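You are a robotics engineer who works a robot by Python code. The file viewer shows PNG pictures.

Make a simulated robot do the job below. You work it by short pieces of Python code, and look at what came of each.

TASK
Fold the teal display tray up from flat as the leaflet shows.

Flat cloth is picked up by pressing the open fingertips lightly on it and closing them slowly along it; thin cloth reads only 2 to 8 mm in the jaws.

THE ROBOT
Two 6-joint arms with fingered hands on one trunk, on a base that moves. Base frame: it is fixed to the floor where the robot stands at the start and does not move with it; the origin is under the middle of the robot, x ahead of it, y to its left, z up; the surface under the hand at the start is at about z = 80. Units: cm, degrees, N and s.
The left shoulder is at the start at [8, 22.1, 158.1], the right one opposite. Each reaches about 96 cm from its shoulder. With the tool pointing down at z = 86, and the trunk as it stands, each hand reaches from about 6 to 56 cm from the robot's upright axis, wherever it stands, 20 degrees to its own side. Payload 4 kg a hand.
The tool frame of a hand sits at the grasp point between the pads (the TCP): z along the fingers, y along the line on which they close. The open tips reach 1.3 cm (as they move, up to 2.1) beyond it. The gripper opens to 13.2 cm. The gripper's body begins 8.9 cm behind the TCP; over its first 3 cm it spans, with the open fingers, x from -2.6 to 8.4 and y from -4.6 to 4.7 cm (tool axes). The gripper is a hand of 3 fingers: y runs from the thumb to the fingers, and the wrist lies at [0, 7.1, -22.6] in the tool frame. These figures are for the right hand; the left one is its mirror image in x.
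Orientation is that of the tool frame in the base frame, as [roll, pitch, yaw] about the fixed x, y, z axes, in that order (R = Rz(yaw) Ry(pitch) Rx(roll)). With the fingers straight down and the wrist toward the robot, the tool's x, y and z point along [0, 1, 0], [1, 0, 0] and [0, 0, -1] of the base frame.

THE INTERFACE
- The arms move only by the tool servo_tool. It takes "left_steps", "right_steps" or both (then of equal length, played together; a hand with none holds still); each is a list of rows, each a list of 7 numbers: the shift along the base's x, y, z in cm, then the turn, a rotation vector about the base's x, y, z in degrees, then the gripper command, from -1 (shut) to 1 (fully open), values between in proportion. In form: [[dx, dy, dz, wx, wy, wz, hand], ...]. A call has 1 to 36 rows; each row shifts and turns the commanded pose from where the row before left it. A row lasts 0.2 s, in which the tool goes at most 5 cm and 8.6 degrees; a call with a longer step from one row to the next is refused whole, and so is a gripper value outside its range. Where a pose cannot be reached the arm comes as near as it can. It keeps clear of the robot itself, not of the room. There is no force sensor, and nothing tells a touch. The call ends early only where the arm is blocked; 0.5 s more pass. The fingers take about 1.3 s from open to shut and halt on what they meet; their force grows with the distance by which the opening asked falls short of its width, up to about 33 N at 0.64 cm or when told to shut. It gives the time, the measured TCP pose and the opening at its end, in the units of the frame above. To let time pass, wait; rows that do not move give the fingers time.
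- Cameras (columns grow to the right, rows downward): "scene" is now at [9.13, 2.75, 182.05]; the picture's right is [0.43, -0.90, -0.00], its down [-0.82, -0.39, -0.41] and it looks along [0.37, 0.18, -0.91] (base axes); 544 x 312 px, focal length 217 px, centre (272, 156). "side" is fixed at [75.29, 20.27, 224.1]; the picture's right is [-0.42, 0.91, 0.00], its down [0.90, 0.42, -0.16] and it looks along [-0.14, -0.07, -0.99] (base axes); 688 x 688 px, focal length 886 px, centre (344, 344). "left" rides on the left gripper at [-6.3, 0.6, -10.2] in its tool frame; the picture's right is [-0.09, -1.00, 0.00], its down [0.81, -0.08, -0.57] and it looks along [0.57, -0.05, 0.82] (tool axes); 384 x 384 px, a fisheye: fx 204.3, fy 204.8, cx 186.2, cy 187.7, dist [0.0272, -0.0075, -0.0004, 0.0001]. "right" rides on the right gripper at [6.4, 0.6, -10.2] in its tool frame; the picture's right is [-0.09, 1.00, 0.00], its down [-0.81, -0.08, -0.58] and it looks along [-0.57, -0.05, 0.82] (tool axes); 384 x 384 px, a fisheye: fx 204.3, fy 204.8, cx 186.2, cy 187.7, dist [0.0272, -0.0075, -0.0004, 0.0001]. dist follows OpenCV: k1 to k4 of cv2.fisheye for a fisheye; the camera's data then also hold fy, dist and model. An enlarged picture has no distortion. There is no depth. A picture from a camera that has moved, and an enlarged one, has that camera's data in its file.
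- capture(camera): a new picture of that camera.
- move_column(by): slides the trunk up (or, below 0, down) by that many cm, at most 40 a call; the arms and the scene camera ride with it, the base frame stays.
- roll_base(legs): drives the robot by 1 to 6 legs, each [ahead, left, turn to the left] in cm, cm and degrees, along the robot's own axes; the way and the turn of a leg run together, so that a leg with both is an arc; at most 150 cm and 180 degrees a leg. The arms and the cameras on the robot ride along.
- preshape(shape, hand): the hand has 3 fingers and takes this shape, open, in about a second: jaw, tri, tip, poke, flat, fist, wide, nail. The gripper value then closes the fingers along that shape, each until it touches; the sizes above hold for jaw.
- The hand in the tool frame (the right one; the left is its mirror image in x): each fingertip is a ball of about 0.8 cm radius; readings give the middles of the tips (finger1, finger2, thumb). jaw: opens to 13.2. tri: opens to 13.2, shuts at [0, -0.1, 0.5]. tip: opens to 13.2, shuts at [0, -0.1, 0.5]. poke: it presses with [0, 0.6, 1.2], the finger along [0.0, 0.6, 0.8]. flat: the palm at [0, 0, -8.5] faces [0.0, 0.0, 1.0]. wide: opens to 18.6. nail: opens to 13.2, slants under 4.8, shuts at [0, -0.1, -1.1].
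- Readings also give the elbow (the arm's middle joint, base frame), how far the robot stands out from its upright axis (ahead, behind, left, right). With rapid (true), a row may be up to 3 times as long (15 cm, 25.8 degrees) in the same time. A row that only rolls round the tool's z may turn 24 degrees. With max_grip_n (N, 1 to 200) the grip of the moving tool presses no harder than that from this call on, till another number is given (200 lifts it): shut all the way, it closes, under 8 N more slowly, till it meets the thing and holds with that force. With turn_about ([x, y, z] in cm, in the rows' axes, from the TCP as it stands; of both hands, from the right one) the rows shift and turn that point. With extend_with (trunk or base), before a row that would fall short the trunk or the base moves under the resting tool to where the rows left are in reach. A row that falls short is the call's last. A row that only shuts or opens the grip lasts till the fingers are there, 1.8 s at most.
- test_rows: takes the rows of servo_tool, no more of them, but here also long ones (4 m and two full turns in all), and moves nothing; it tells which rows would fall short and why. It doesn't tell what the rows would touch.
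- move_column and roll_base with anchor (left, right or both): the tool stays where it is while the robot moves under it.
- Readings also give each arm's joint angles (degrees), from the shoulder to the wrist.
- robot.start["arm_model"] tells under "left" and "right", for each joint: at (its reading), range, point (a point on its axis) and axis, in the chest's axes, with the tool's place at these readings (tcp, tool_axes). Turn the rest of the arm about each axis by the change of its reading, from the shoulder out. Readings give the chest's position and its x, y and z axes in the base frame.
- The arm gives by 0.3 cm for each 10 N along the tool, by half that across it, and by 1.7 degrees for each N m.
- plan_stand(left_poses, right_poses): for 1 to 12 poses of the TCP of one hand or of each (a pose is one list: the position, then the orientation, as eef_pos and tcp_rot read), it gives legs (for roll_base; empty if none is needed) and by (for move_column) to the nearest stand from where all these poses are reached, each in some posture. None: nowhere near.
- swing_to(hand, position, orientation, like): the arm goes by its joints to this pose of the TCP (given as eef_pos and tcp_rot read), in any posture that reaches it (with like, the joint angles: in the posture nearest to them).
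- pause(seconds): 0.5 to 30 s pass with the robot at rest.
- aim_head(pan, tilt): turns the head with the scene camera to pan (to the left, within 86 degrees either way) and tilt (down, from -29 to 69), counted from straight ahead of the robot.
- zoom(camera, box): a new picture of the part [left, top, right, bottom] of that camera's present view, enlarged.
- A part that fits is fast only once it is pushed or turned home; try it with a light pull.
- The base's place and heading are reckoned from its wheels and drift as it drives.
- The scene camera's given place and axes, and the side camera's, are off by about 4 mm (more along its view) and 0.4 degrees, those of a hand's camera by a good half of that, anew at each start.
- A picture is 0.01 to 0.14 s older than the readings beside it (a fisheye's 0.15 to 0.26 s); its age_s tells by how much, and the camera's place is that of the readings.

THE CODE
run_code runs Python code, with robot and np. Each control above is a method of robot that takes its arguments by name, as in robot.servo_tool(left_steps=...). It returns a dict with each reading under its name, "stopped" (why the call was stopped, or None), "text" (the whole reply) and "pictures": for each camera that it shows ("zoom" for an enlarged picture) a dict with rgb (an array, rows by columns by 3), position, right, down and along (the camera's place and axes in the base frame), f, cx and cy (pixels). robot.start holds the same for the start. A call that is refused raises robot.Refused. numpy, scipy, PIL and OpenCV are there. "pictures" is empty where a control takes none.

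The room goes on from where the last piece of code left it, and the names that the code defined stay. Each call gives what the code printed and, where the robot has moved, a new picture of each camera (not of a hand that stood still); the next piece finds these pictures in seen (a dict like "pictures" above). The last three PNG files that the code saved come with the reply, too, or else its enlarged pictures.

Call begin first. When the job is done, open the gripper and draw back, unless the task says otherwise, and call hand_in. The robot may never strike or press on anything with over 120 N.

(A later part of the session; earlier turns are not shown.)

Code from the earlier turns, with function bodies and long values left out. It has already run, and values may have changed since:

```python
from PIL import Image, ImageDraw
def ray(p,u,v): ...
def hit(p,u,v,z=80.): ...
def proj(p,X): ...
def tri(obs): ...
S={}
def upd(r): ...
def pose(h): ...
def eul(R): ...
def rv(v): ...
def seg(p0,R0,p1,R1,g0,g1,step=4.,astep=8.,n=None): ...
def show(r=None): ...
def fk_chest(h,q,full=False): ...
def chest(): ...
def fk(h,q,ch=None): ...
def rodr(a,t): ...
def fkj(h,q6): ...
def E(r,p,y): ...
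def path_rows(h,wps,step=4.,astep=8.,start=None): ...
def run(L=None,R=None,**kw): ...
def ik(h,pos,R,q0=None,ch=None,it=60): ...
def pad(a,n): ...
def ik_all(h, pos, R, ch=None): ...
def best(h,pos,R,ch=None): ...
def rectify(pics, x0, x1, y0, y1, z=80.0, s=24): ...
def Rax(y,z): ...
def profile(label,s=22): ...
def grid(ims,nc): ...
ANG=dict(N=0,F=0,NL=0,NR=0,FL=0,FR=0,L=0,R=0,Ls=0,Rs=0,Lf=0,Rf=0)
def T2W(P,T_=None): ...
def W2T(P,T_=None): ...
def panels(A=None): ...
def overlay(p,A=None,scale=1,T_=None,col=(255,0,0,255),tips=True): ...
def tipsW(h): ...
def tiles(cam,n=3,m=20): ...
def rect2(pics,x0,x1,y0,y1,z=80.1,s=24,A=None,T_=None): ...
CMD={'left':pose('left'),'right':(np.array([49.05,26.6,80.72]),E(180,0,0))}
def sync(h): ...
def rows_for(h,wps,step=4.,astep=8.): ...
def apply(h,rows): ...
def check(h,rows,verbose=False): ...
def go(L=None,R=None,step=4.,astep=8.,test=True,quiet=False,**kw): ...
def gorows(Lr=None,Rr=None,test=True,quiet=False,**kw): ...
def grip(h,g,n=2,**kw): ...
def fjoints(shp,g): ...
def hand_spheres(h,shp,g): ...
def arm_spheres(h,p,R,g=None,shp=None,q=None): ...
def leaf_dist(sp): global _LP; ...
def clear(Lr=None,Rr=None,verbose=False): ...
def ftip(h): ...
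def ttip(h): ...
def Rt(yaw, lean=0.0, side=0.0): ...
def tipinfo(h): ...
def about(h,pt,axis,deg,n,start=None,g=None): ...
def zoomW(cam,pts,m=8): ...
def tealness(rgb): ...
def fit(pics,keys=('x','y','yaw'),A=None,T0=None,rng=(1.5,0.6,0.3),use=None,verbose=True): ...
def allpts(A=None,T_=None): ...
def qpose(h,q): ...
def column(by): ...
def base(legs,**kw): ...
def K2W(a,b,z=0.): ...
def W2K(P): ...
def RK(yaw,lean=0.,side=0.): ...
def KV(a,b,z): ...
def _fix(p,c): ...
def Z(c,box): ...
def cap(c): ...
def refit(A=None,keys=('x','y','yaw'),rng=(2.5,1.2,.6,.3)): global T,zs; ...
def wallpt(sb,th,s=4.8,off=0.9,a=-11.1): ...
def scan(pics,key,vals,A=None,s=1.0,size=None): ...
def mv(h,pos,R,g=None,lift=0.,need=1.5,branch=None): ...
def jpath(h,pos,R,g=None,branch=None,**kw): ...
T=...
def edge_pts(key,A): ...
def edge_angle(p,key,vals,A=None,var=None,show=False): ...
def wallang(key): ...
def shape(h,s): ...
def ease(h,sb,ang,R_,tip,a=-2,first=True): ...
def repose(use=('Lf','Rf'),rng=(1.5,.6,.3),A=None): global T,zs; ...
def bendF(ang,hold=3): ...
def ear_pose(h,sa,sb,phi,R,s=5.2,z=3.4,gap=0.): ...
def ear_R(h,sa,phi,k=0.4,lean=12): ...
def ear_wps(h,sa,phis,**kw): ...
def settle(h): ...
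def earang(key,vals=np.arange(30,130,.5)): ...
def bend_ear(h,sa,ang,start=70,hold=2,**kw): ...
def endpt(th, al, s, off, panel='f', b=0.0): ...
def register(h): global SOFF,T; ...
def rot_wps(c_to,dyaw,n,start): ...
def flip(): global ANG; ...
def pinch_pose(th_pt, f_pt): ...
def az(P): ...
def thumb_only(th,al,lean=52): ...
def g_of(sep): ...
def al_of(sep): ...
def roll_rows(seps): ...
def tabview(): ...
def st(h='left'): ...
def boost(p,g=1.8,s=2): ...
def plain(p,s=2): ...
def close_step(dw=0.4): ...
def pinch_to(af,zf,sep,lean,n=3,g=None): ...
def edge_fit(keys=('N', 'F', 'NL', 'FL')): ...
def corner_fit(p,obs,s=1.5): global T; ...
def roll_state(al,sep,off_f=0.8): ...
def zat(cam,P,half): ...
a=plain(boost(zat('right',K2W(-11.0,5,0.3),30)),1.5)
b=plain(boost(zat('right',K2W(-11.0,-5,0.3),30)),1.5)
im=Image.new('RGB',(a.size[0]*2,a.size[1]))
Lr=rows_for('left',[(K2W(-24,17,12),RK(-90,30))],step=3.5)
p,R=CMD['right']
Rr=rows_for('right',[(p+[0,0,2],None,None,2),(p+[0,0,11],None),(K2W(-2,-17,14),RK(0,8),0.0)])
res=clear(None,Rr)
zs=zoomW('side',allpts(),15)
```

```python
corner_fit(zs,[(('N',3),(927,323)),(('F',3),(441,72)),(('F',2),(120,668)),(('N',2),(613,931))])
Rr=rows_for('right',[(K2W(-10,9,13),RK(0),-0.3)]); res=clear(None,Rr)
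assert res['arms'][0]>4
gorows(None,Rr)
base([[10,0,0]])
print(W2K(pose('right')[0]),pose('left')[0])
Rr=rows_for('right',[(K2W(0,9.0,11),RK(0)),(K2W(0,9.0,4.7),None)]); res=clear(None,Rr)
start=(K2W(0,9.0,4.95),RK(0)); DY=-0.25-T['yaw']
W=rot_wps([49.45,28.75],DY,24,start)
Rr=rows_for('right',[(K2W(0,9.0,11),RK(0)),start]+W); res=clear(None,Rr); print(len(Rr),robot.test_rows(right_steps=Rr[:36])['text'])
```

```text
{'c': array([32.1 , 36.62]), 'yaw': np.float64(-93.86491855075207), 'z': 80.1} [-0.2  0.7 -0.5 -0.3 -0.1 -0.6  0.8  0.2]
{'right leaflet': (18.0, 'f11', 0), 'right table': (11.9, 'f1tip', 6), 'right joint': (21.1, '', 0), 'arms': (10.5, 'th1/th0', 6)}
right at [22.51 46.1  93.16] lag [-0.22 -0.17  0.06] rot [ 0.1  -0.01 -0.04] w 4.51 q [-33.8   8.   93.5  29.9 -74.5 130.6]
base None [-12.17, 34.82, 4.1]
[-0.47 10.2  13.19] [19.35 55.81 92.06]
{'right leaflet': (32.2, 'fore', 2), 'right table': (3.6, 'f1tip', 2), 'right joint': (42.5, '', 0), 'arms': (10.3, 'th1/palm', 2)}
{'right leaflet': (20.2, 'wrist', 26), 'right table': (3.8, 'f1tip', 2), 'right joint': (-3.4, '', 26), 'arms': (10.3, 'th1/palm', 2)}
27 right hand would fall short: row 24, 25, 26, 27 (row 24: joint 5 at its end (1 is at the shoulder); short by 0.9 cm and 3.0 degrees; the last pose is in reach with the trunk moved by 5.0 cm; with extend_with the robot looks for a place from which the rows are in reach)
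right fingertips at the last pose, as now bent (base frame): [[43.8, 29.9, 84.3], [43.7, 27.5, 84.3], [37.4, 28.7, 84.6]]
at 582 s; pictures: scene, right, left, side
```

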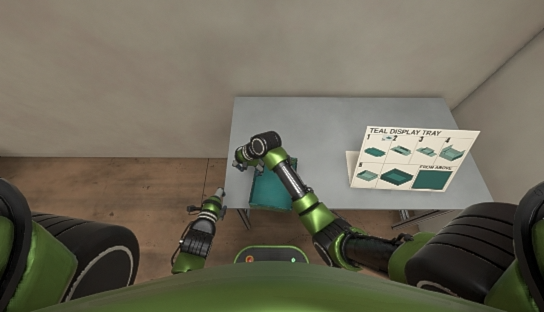

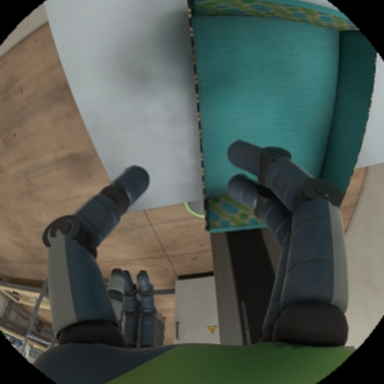

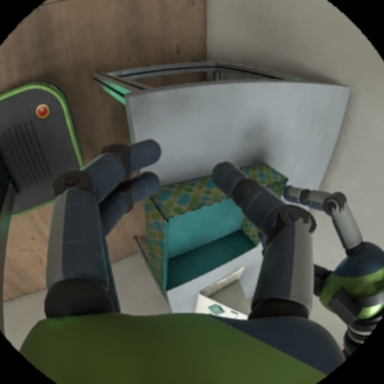

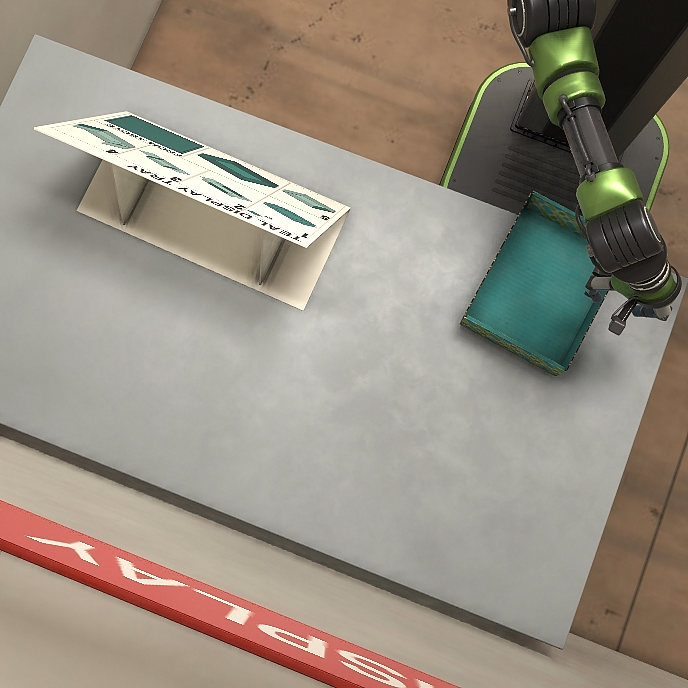

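```python
column(10)
Rr=rows_for('right',[(K2W(0,9.0,11),RK(0)),start]+W+[(W[-1][0]+[0,0,5],None)]); res=clear(None,Rr); print(len(Rr),robot.test_rows(right_steps=Rr[:36])['text'])
go(R=[(K2W(0,9.0,11),RK(0))],quiet=True)
go(R=[(K2W(0,9.0,4.9),None)],step=2)
overlay(cap('right'),scale=2.2).save('a.png')
zs=zoomW('side',allpts(),35); overlay(zs,scale=1.3).save('b.png')
```

```text
chest [-11.56, 34.72, 158.64]
{'right leaflet': (20.2, 'wrist', 28), 'right table': (3.8, 'f1tip', 4), 'right joint': (4.6, '', 26), 'arms': (9.8, 'th1/palm', 1)}
31 right hand would fall short: row 28, 29 (row 28: the arm is stretched; short by 1.2 cm and 4.0 degrees; another posture of the arm reaches the last pose; with extend_with the robot looks for a place from which the rows are in reach)
right fingertips at the last pose, as now bent (base frame): [[43.6, 30.1, 89.4], [43.6, 27.7, 89.4], [37.2, 29.0, 89.6]]
right at [32.75 45.76 84.89] lag [ 0.04  0.16 -0.11] rot [ 0.09 -0.11 -0.03] w 4.53 q [-32.7  12.7  57.   40.5 -48.6 108.7]
at 586 s; pictures: scene, right, left, side, a.png, b.png
```

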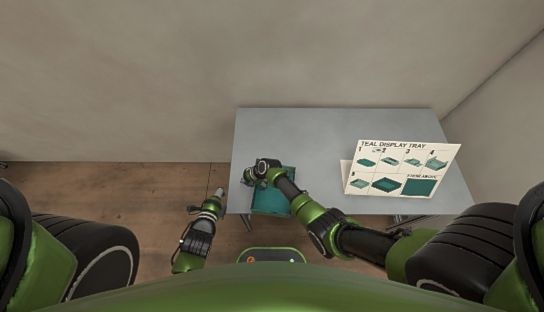

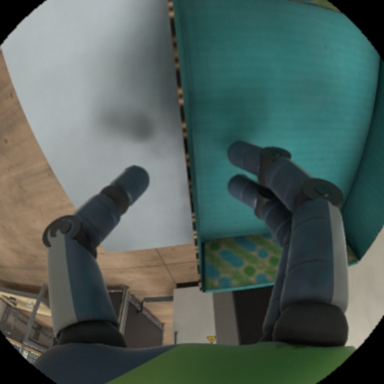

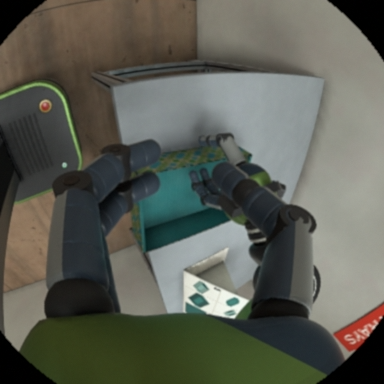

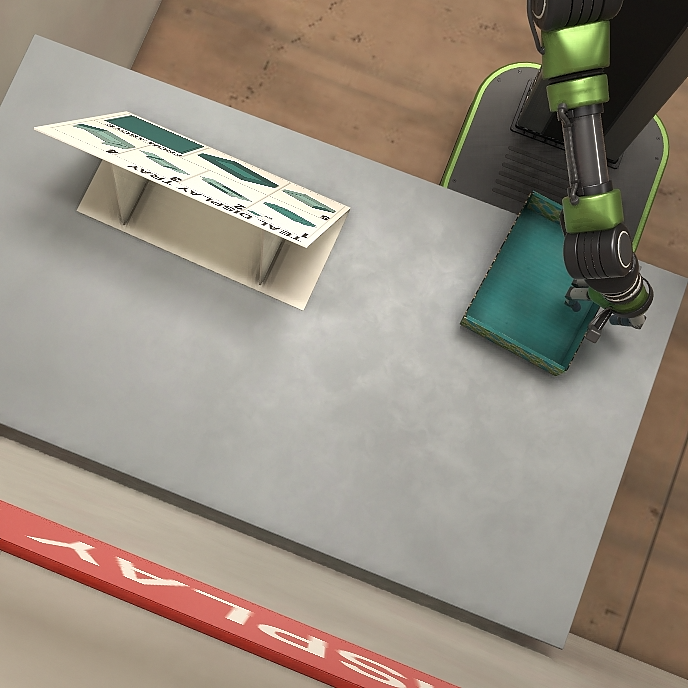

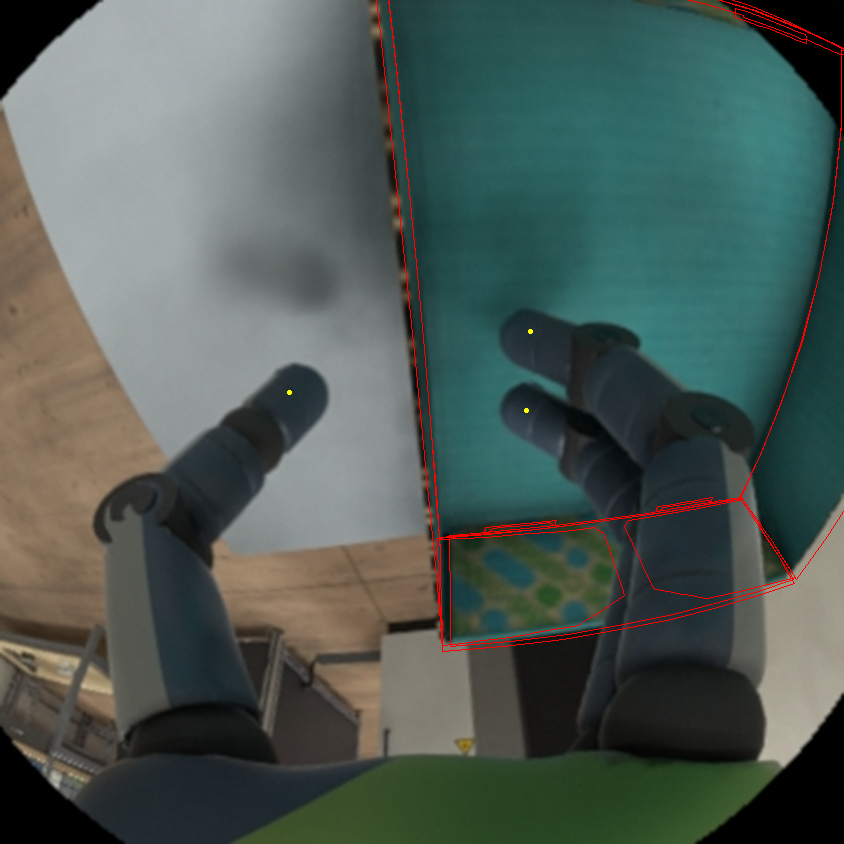

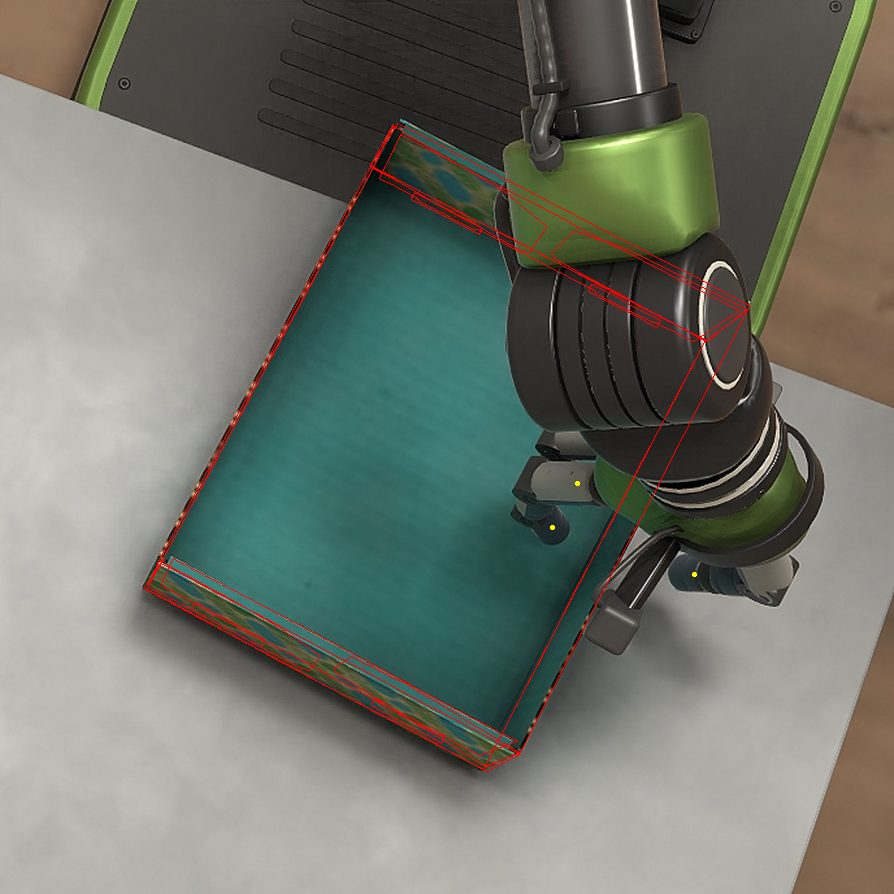

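```python
go(R=[(CMD['right'][0]+KV(0,-0.1,-0.2),None)],quiet=True)
start=(CMD['right'][0]+[0,0,0.25],CMD['right'][1]); DY=-0.25-T['yaw']
ok=None
for cx in (49,48,47,46):
    W=rot_wps([cx,28.75],DY,24,start)
    Rr=rows_for('right',[start]+W+[(W[-1][0]+[0,0,-0.3],None),(W[-1][0]+[0,0,4],None)])
    t=robot.test_rows(right_steps=Rr)['text']; print(cx,t[:150])
    if 'every row' in t: ok=cx; break
print(ok); clear(None,Rr)
```

```text
49 right hand would fall short: row 24, 25 (row 24: the arm is stretched; short by 0.9 cm and 3.0 degrees; another posture of the arm reaches the last po
48 every row is in reach
right fingertips at the last pose, as now bent (base frame): [[42.3, 30.2, 88.4], [42.2, 27.8, 88.4], [35.9, 29.0, 88.6]]
48
{'right leaflet': (20.2, 'wrist', 24), 'right table': (3.5, 'f1tip', 25), 'right joint': (3.2, '', 25), 'arms': (11.1, 'thtip/neck', 0)}
at 586 s; pictures: scene, side
```

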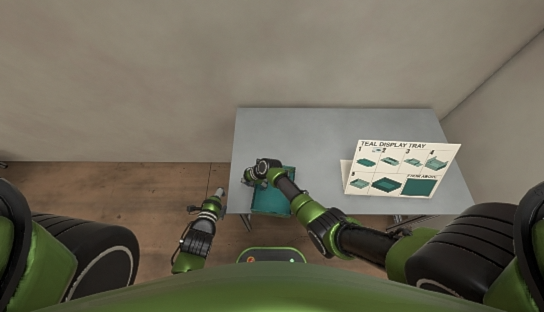

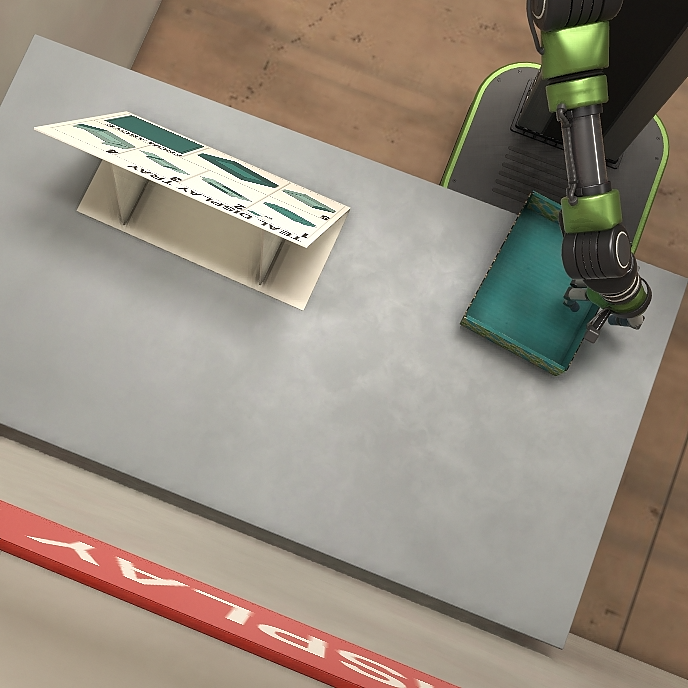

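```python
grip('right',-1,n=2,max_grip_n=12); print(S['right_width'],S['right_fingertips'])
start=(CMD['right'][0]+[0,0,0.25],CMD['right'][1])
W=rot_wps([47.7,28.75],DY,28,start)
Rr=rows_for('right',[start]+W); res=clear(None,Rr); assert res['right joint'][0]>1.5 and res['arms'][0]>3
gorows(None,Rr)
go(R=[(CMD['right'][0]+[0,0,-0.25],None)],quiet=True)
T['c']=np.array([47.7,28.75]); T['yaw']=-0.25
zs=zoomW('side',allpts(),35); overlay(zs,scale=1.3).save('b.png')
```

```text
0.03 [[1.17, 0.5, 0.51], [-1.22, 0.5, 0.48], [0.0, -0.88, 0.4]]
{'right leaflet': (20.3, 'wrist', 28), 'right table': (4.0, 'f1tip', 0), 'right joint': (10.1, '', 28), 'arms': (11.1, 'thtip/neck', 0)}
right at [38.74 28.98 84.91] lag [-0.06  0.19 -0.14] rot [ 0.   -0.   -0.25] w 0.03 q [-14.2  34.2  22.2  11.9 -94.6  15.4]
at 596 s; pictures: scene, right, side, b.png
```

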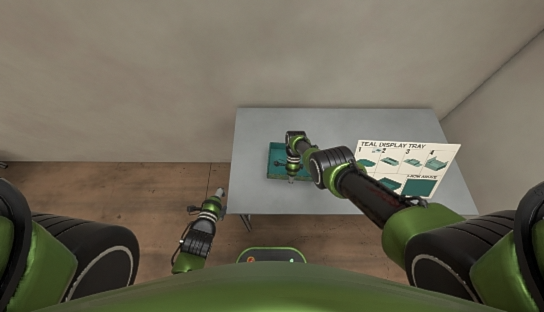

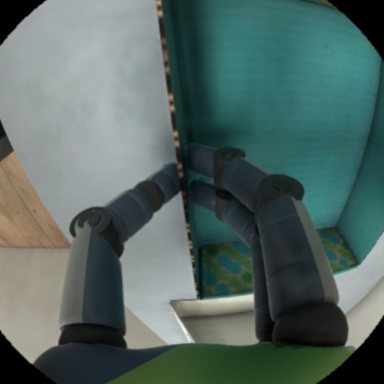

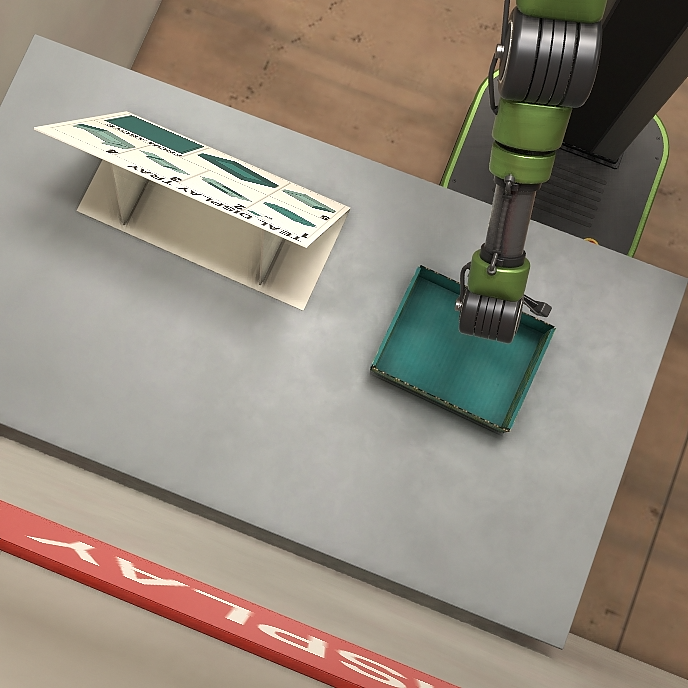

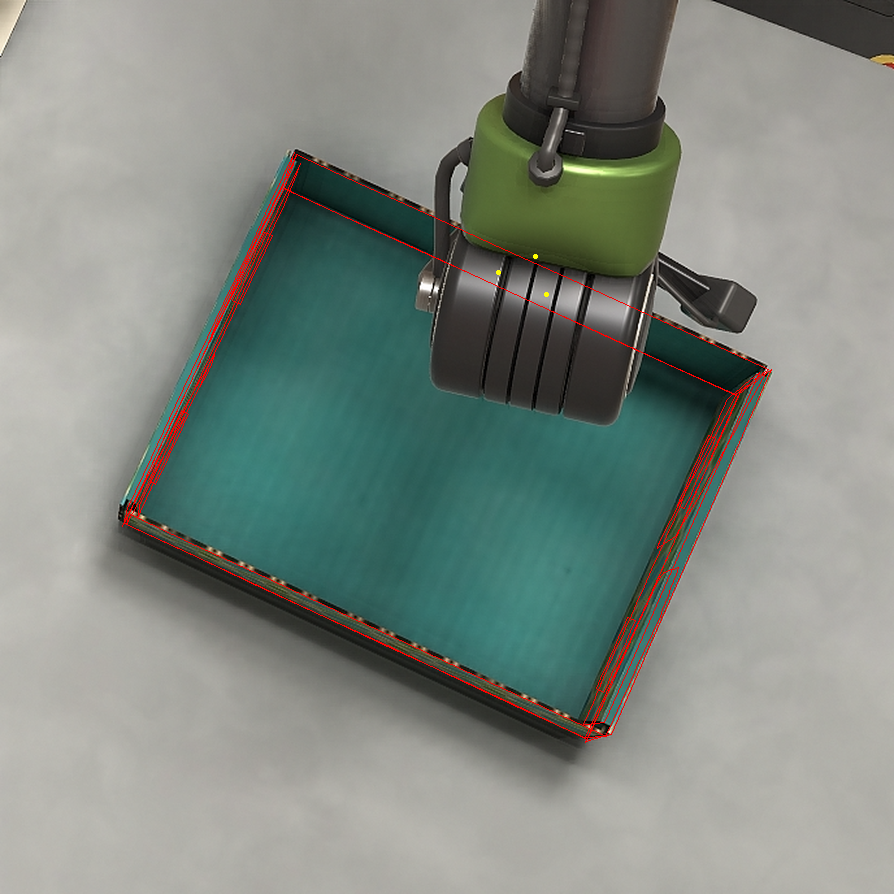

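```python
grip('right',-0.3,n=3,max_grip_n=200)
go(R=[(CMD['right'][0]+[0,0,4],None)],step=1.5)
def endviews(cam,sgn):
    ims=[]
    for b in (-5,5):
        ims.append(plain(boost(zat(cam,K2W(sgn*11.0,b,0.5),32),1.6),1.3))
    return ims
ims=endviews('right',-1)
grid(ims,2).save('a.png')
plain(cap('right'),2).save('b.png')
```

```text
right at [38.87 28.85 88.86] lag [0.07 0.06 0.06] rot [ 0.   -0.   -0.25] w 4.7 q [ -14.1   25.8   44.5   12.4 -108.3   18.4]
at 599 s; pictures: scene, right, side, a.png, b.png
```

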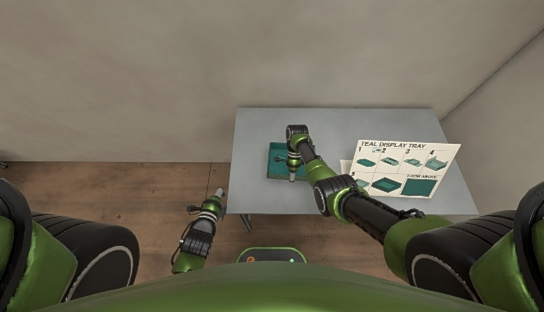

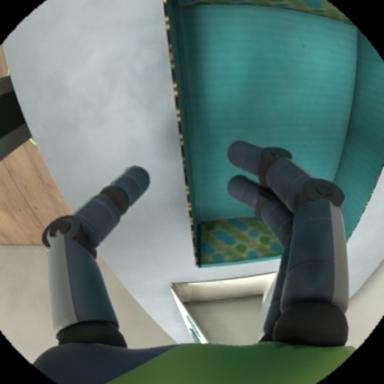

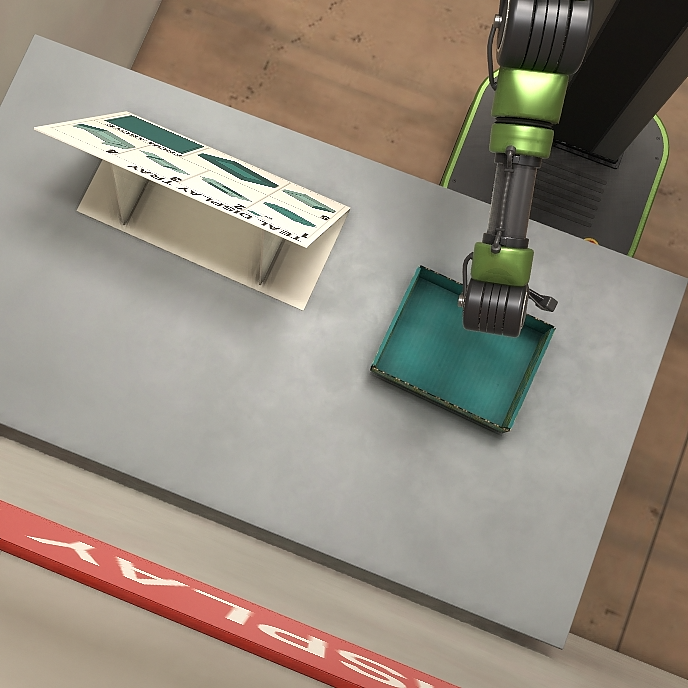

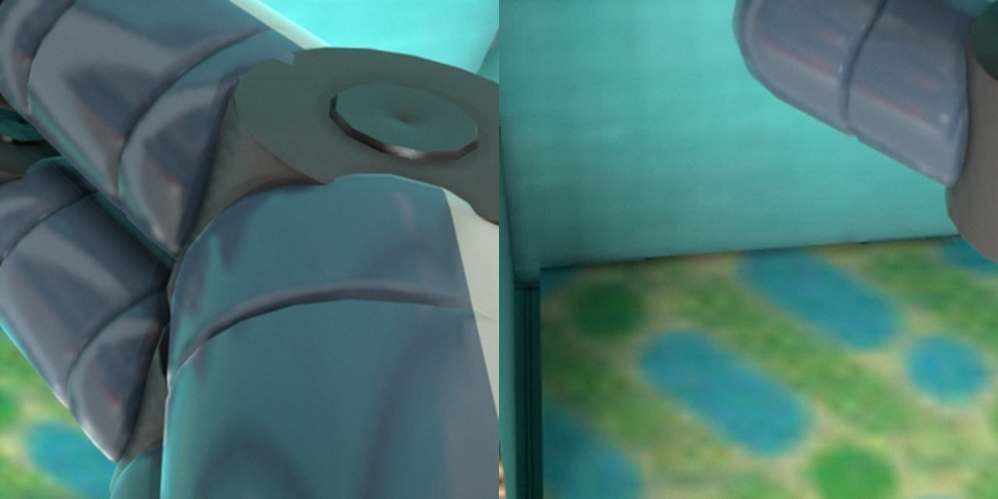

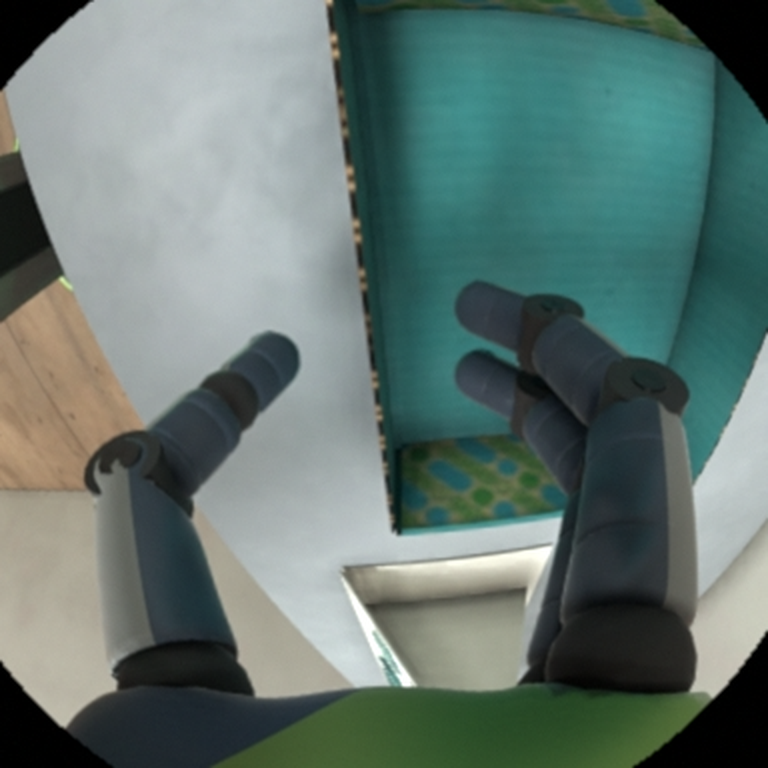

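```python
Rr=rows_for('right',[(K2W(0,8,12.5),RK(0,-14)),(K2W(-2,2,13),RK(0,-24),1.0)],step=3); res=clear(None,Rr)
print(robot.test_rows(right_steps=Rr)['text'])
assert res['right leaflet'][0]>6 and res['right table'][0]>7.5
gorows(None,Rr)
ims=endviews('right',-1)+endviews('right',1)
grid(ims,2).save('a.png')
plain(cap('right'),2).save('b.png')
```

```text
{'right leaflet': (20.5, 'wrist', 4), 'right table': (8.9, 'thtip', 4), 'right joint': (5.5, '', 0), 'arms': (22.8, 'th1/cam', 1)}
every row is in reach
right fingertips at the last pose, as now bent (base frame): [[48.8, 28.1, 93.8], [48.8, 25.7, 93.8], [43.0, 27.0, 91.4]]
right at [45.76 26.86 93.15] lag [0.07 0.1  0.05] rot [ 0.2   0.4  -0.15] w 12.94 q [ -12.7   15.6   69.1    5.  -100.1   17.2]
at 600 s; pictures: scene, right, side, a.png, b.png
```

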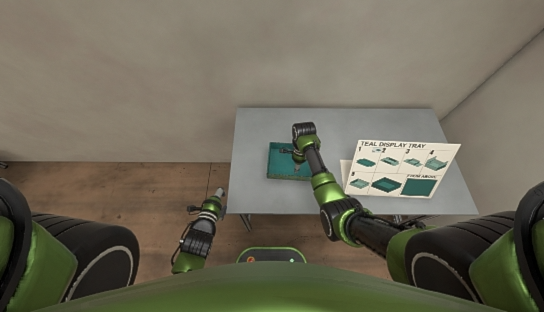

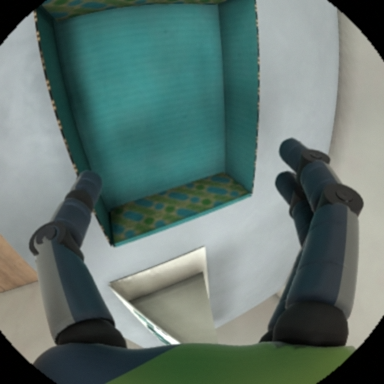

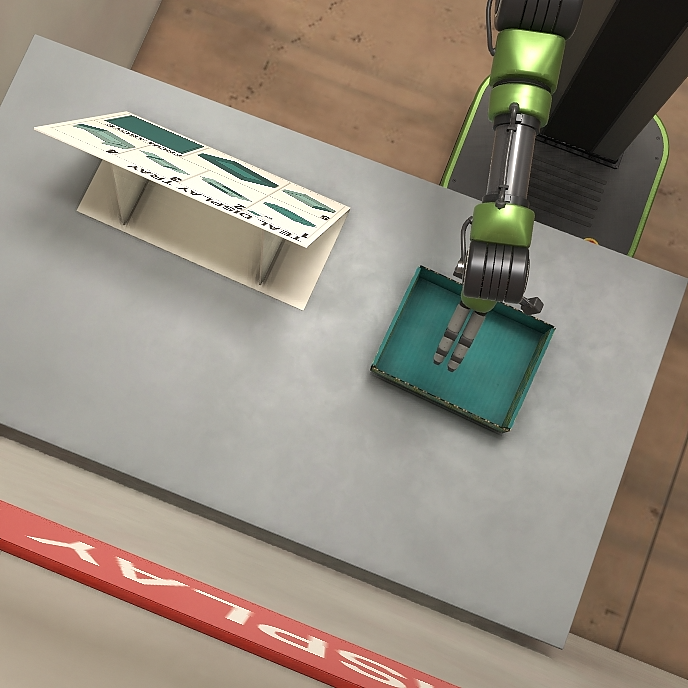

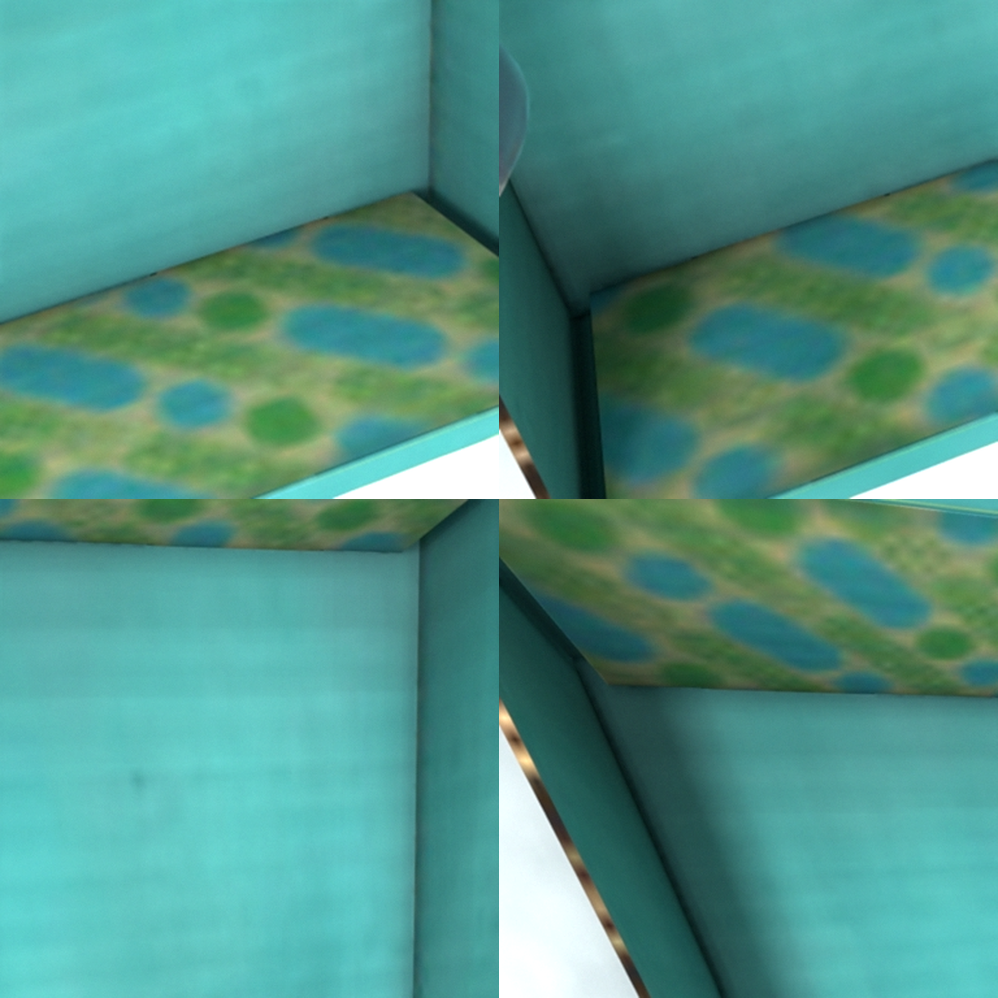

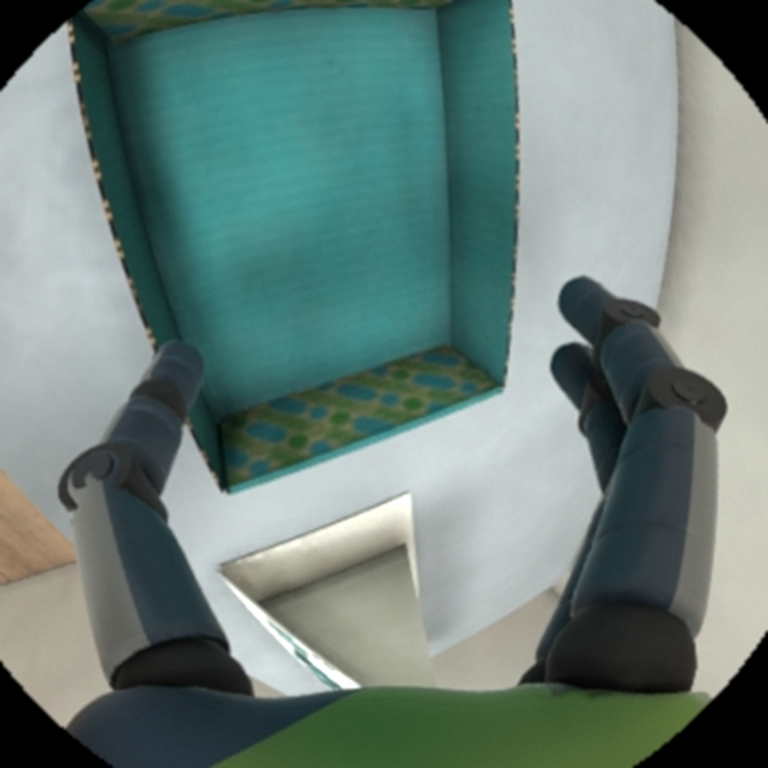

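```python
p,R=CMD['right']
Rr=rows_for('right',[(p+[-8,0,6],RK(0,-35),1.0)],step=3); res=clear(None,Rr)
assert res['right leaflet'][0]>6
gorows(None,Rr)
grip('left',1,n=2)
base([[-24,0,0]])
upd(robot.pause(seconds=8))
zs=zoomW('side',allpts(),20); plain(zs,1.3).save('a.png')
for k in('N','F'): print(k,wallang(k))
s0=robot.start['pictures']['side']['rgb']; s1=cap('side')['rgb']
grid([Image.fromarray(s0),Image.fromarray(s1)],2).save('b.png')
pp=cap('scene'); u=proj(pp,np.array([[48,29,83],[43,-15,93]])); print(u)
lo=u.min(0)-[35,45]; hi=u.max(0)+[60,45]
plain(Z('scene',[lo[0],lo[1],hi[0],hi[1]]),2).save('c.png')
print(pose('left')[0],pose('right')[0],S['left_width'],S['right_width'])
```

```text
{'right leaflet': (21.8, 'palm', 0), 'right table': (10.1, 'thtip', 0), 'right joint': (12.8, '', 2), 'arms': (21.2, 'th1/cam', 3)}
right at [37.69 26.78 99.14] lag [-0.    0.02  0.04] rot [0.2  0.2  0.05] w 13.07 q [ -18.6   -3.8  101.1    2.2 -102.    23.2]
base None [-36.38, 32.85, 4.0]
N 87.6 0.37
N 87.61844453290375
F 88.3 0.42
F 88.25406926982811
[[290.23 123.74]
 [378.01 125.11]]
[ -4.98  54.24 101.58] [13.57 25.45 99.12] 13.0 13.07
at 614 s; pictures: scene, right, left, side, a.png, b.png, c.png
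```

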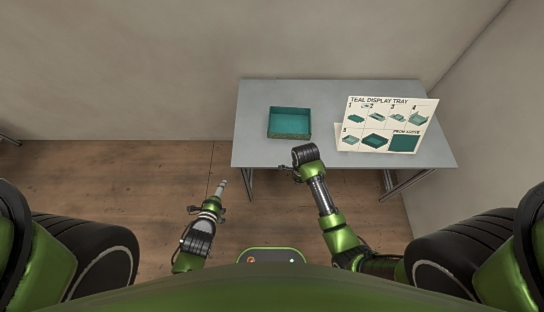

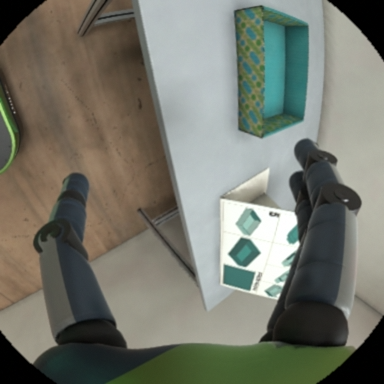

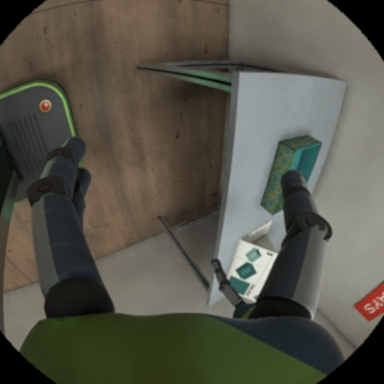

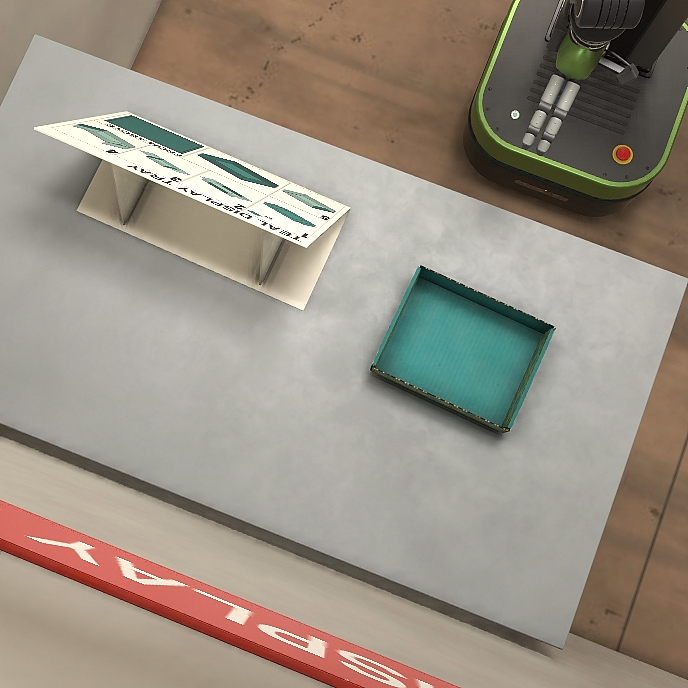

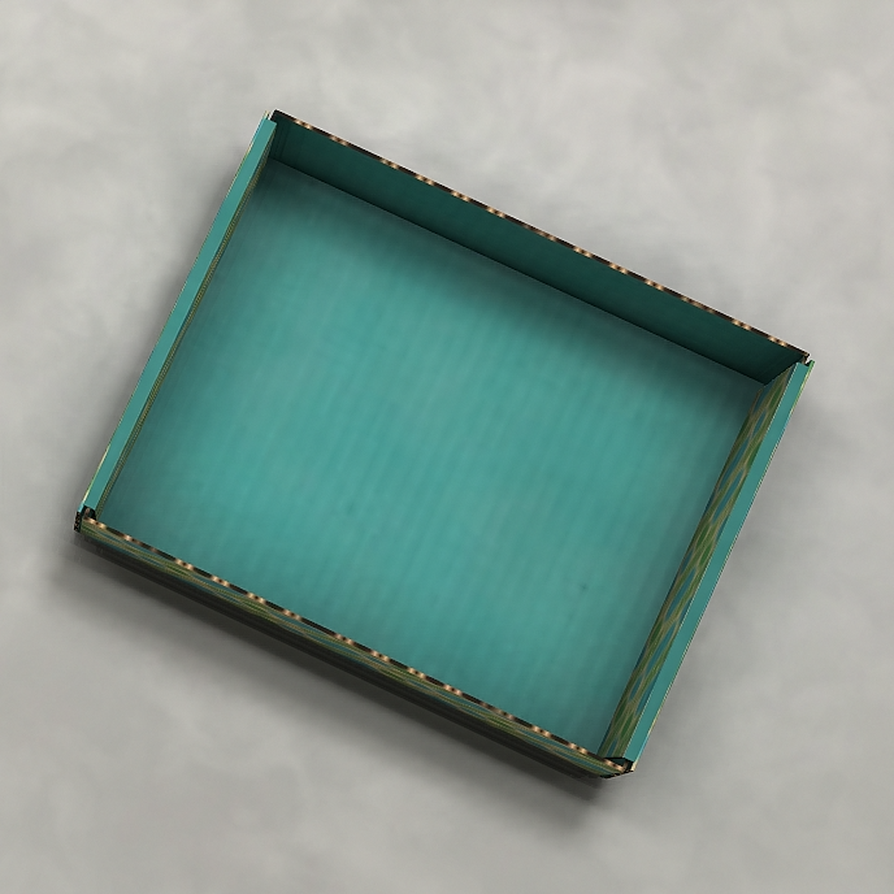

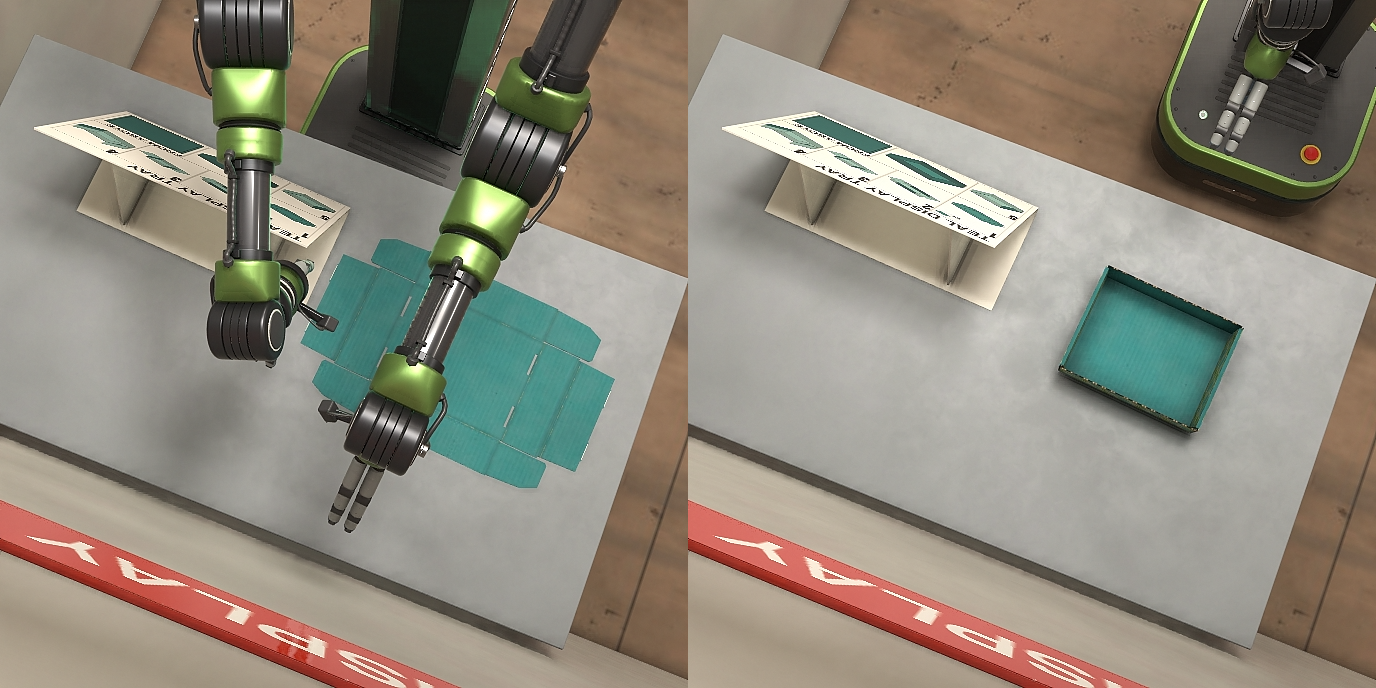

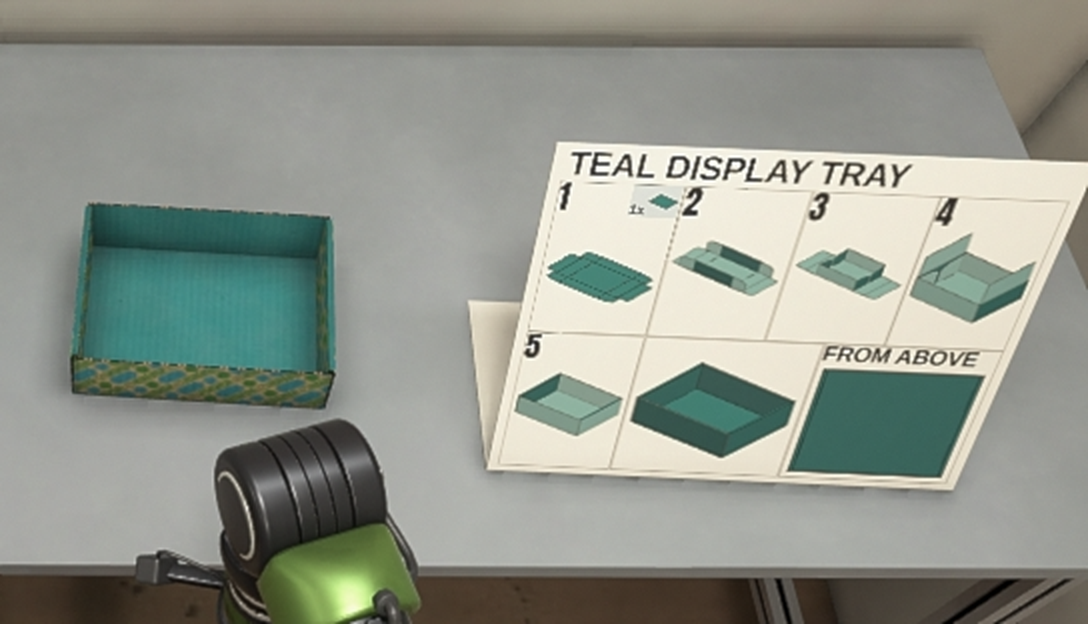

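Request:
hand_in()

```text
Handed in.
```

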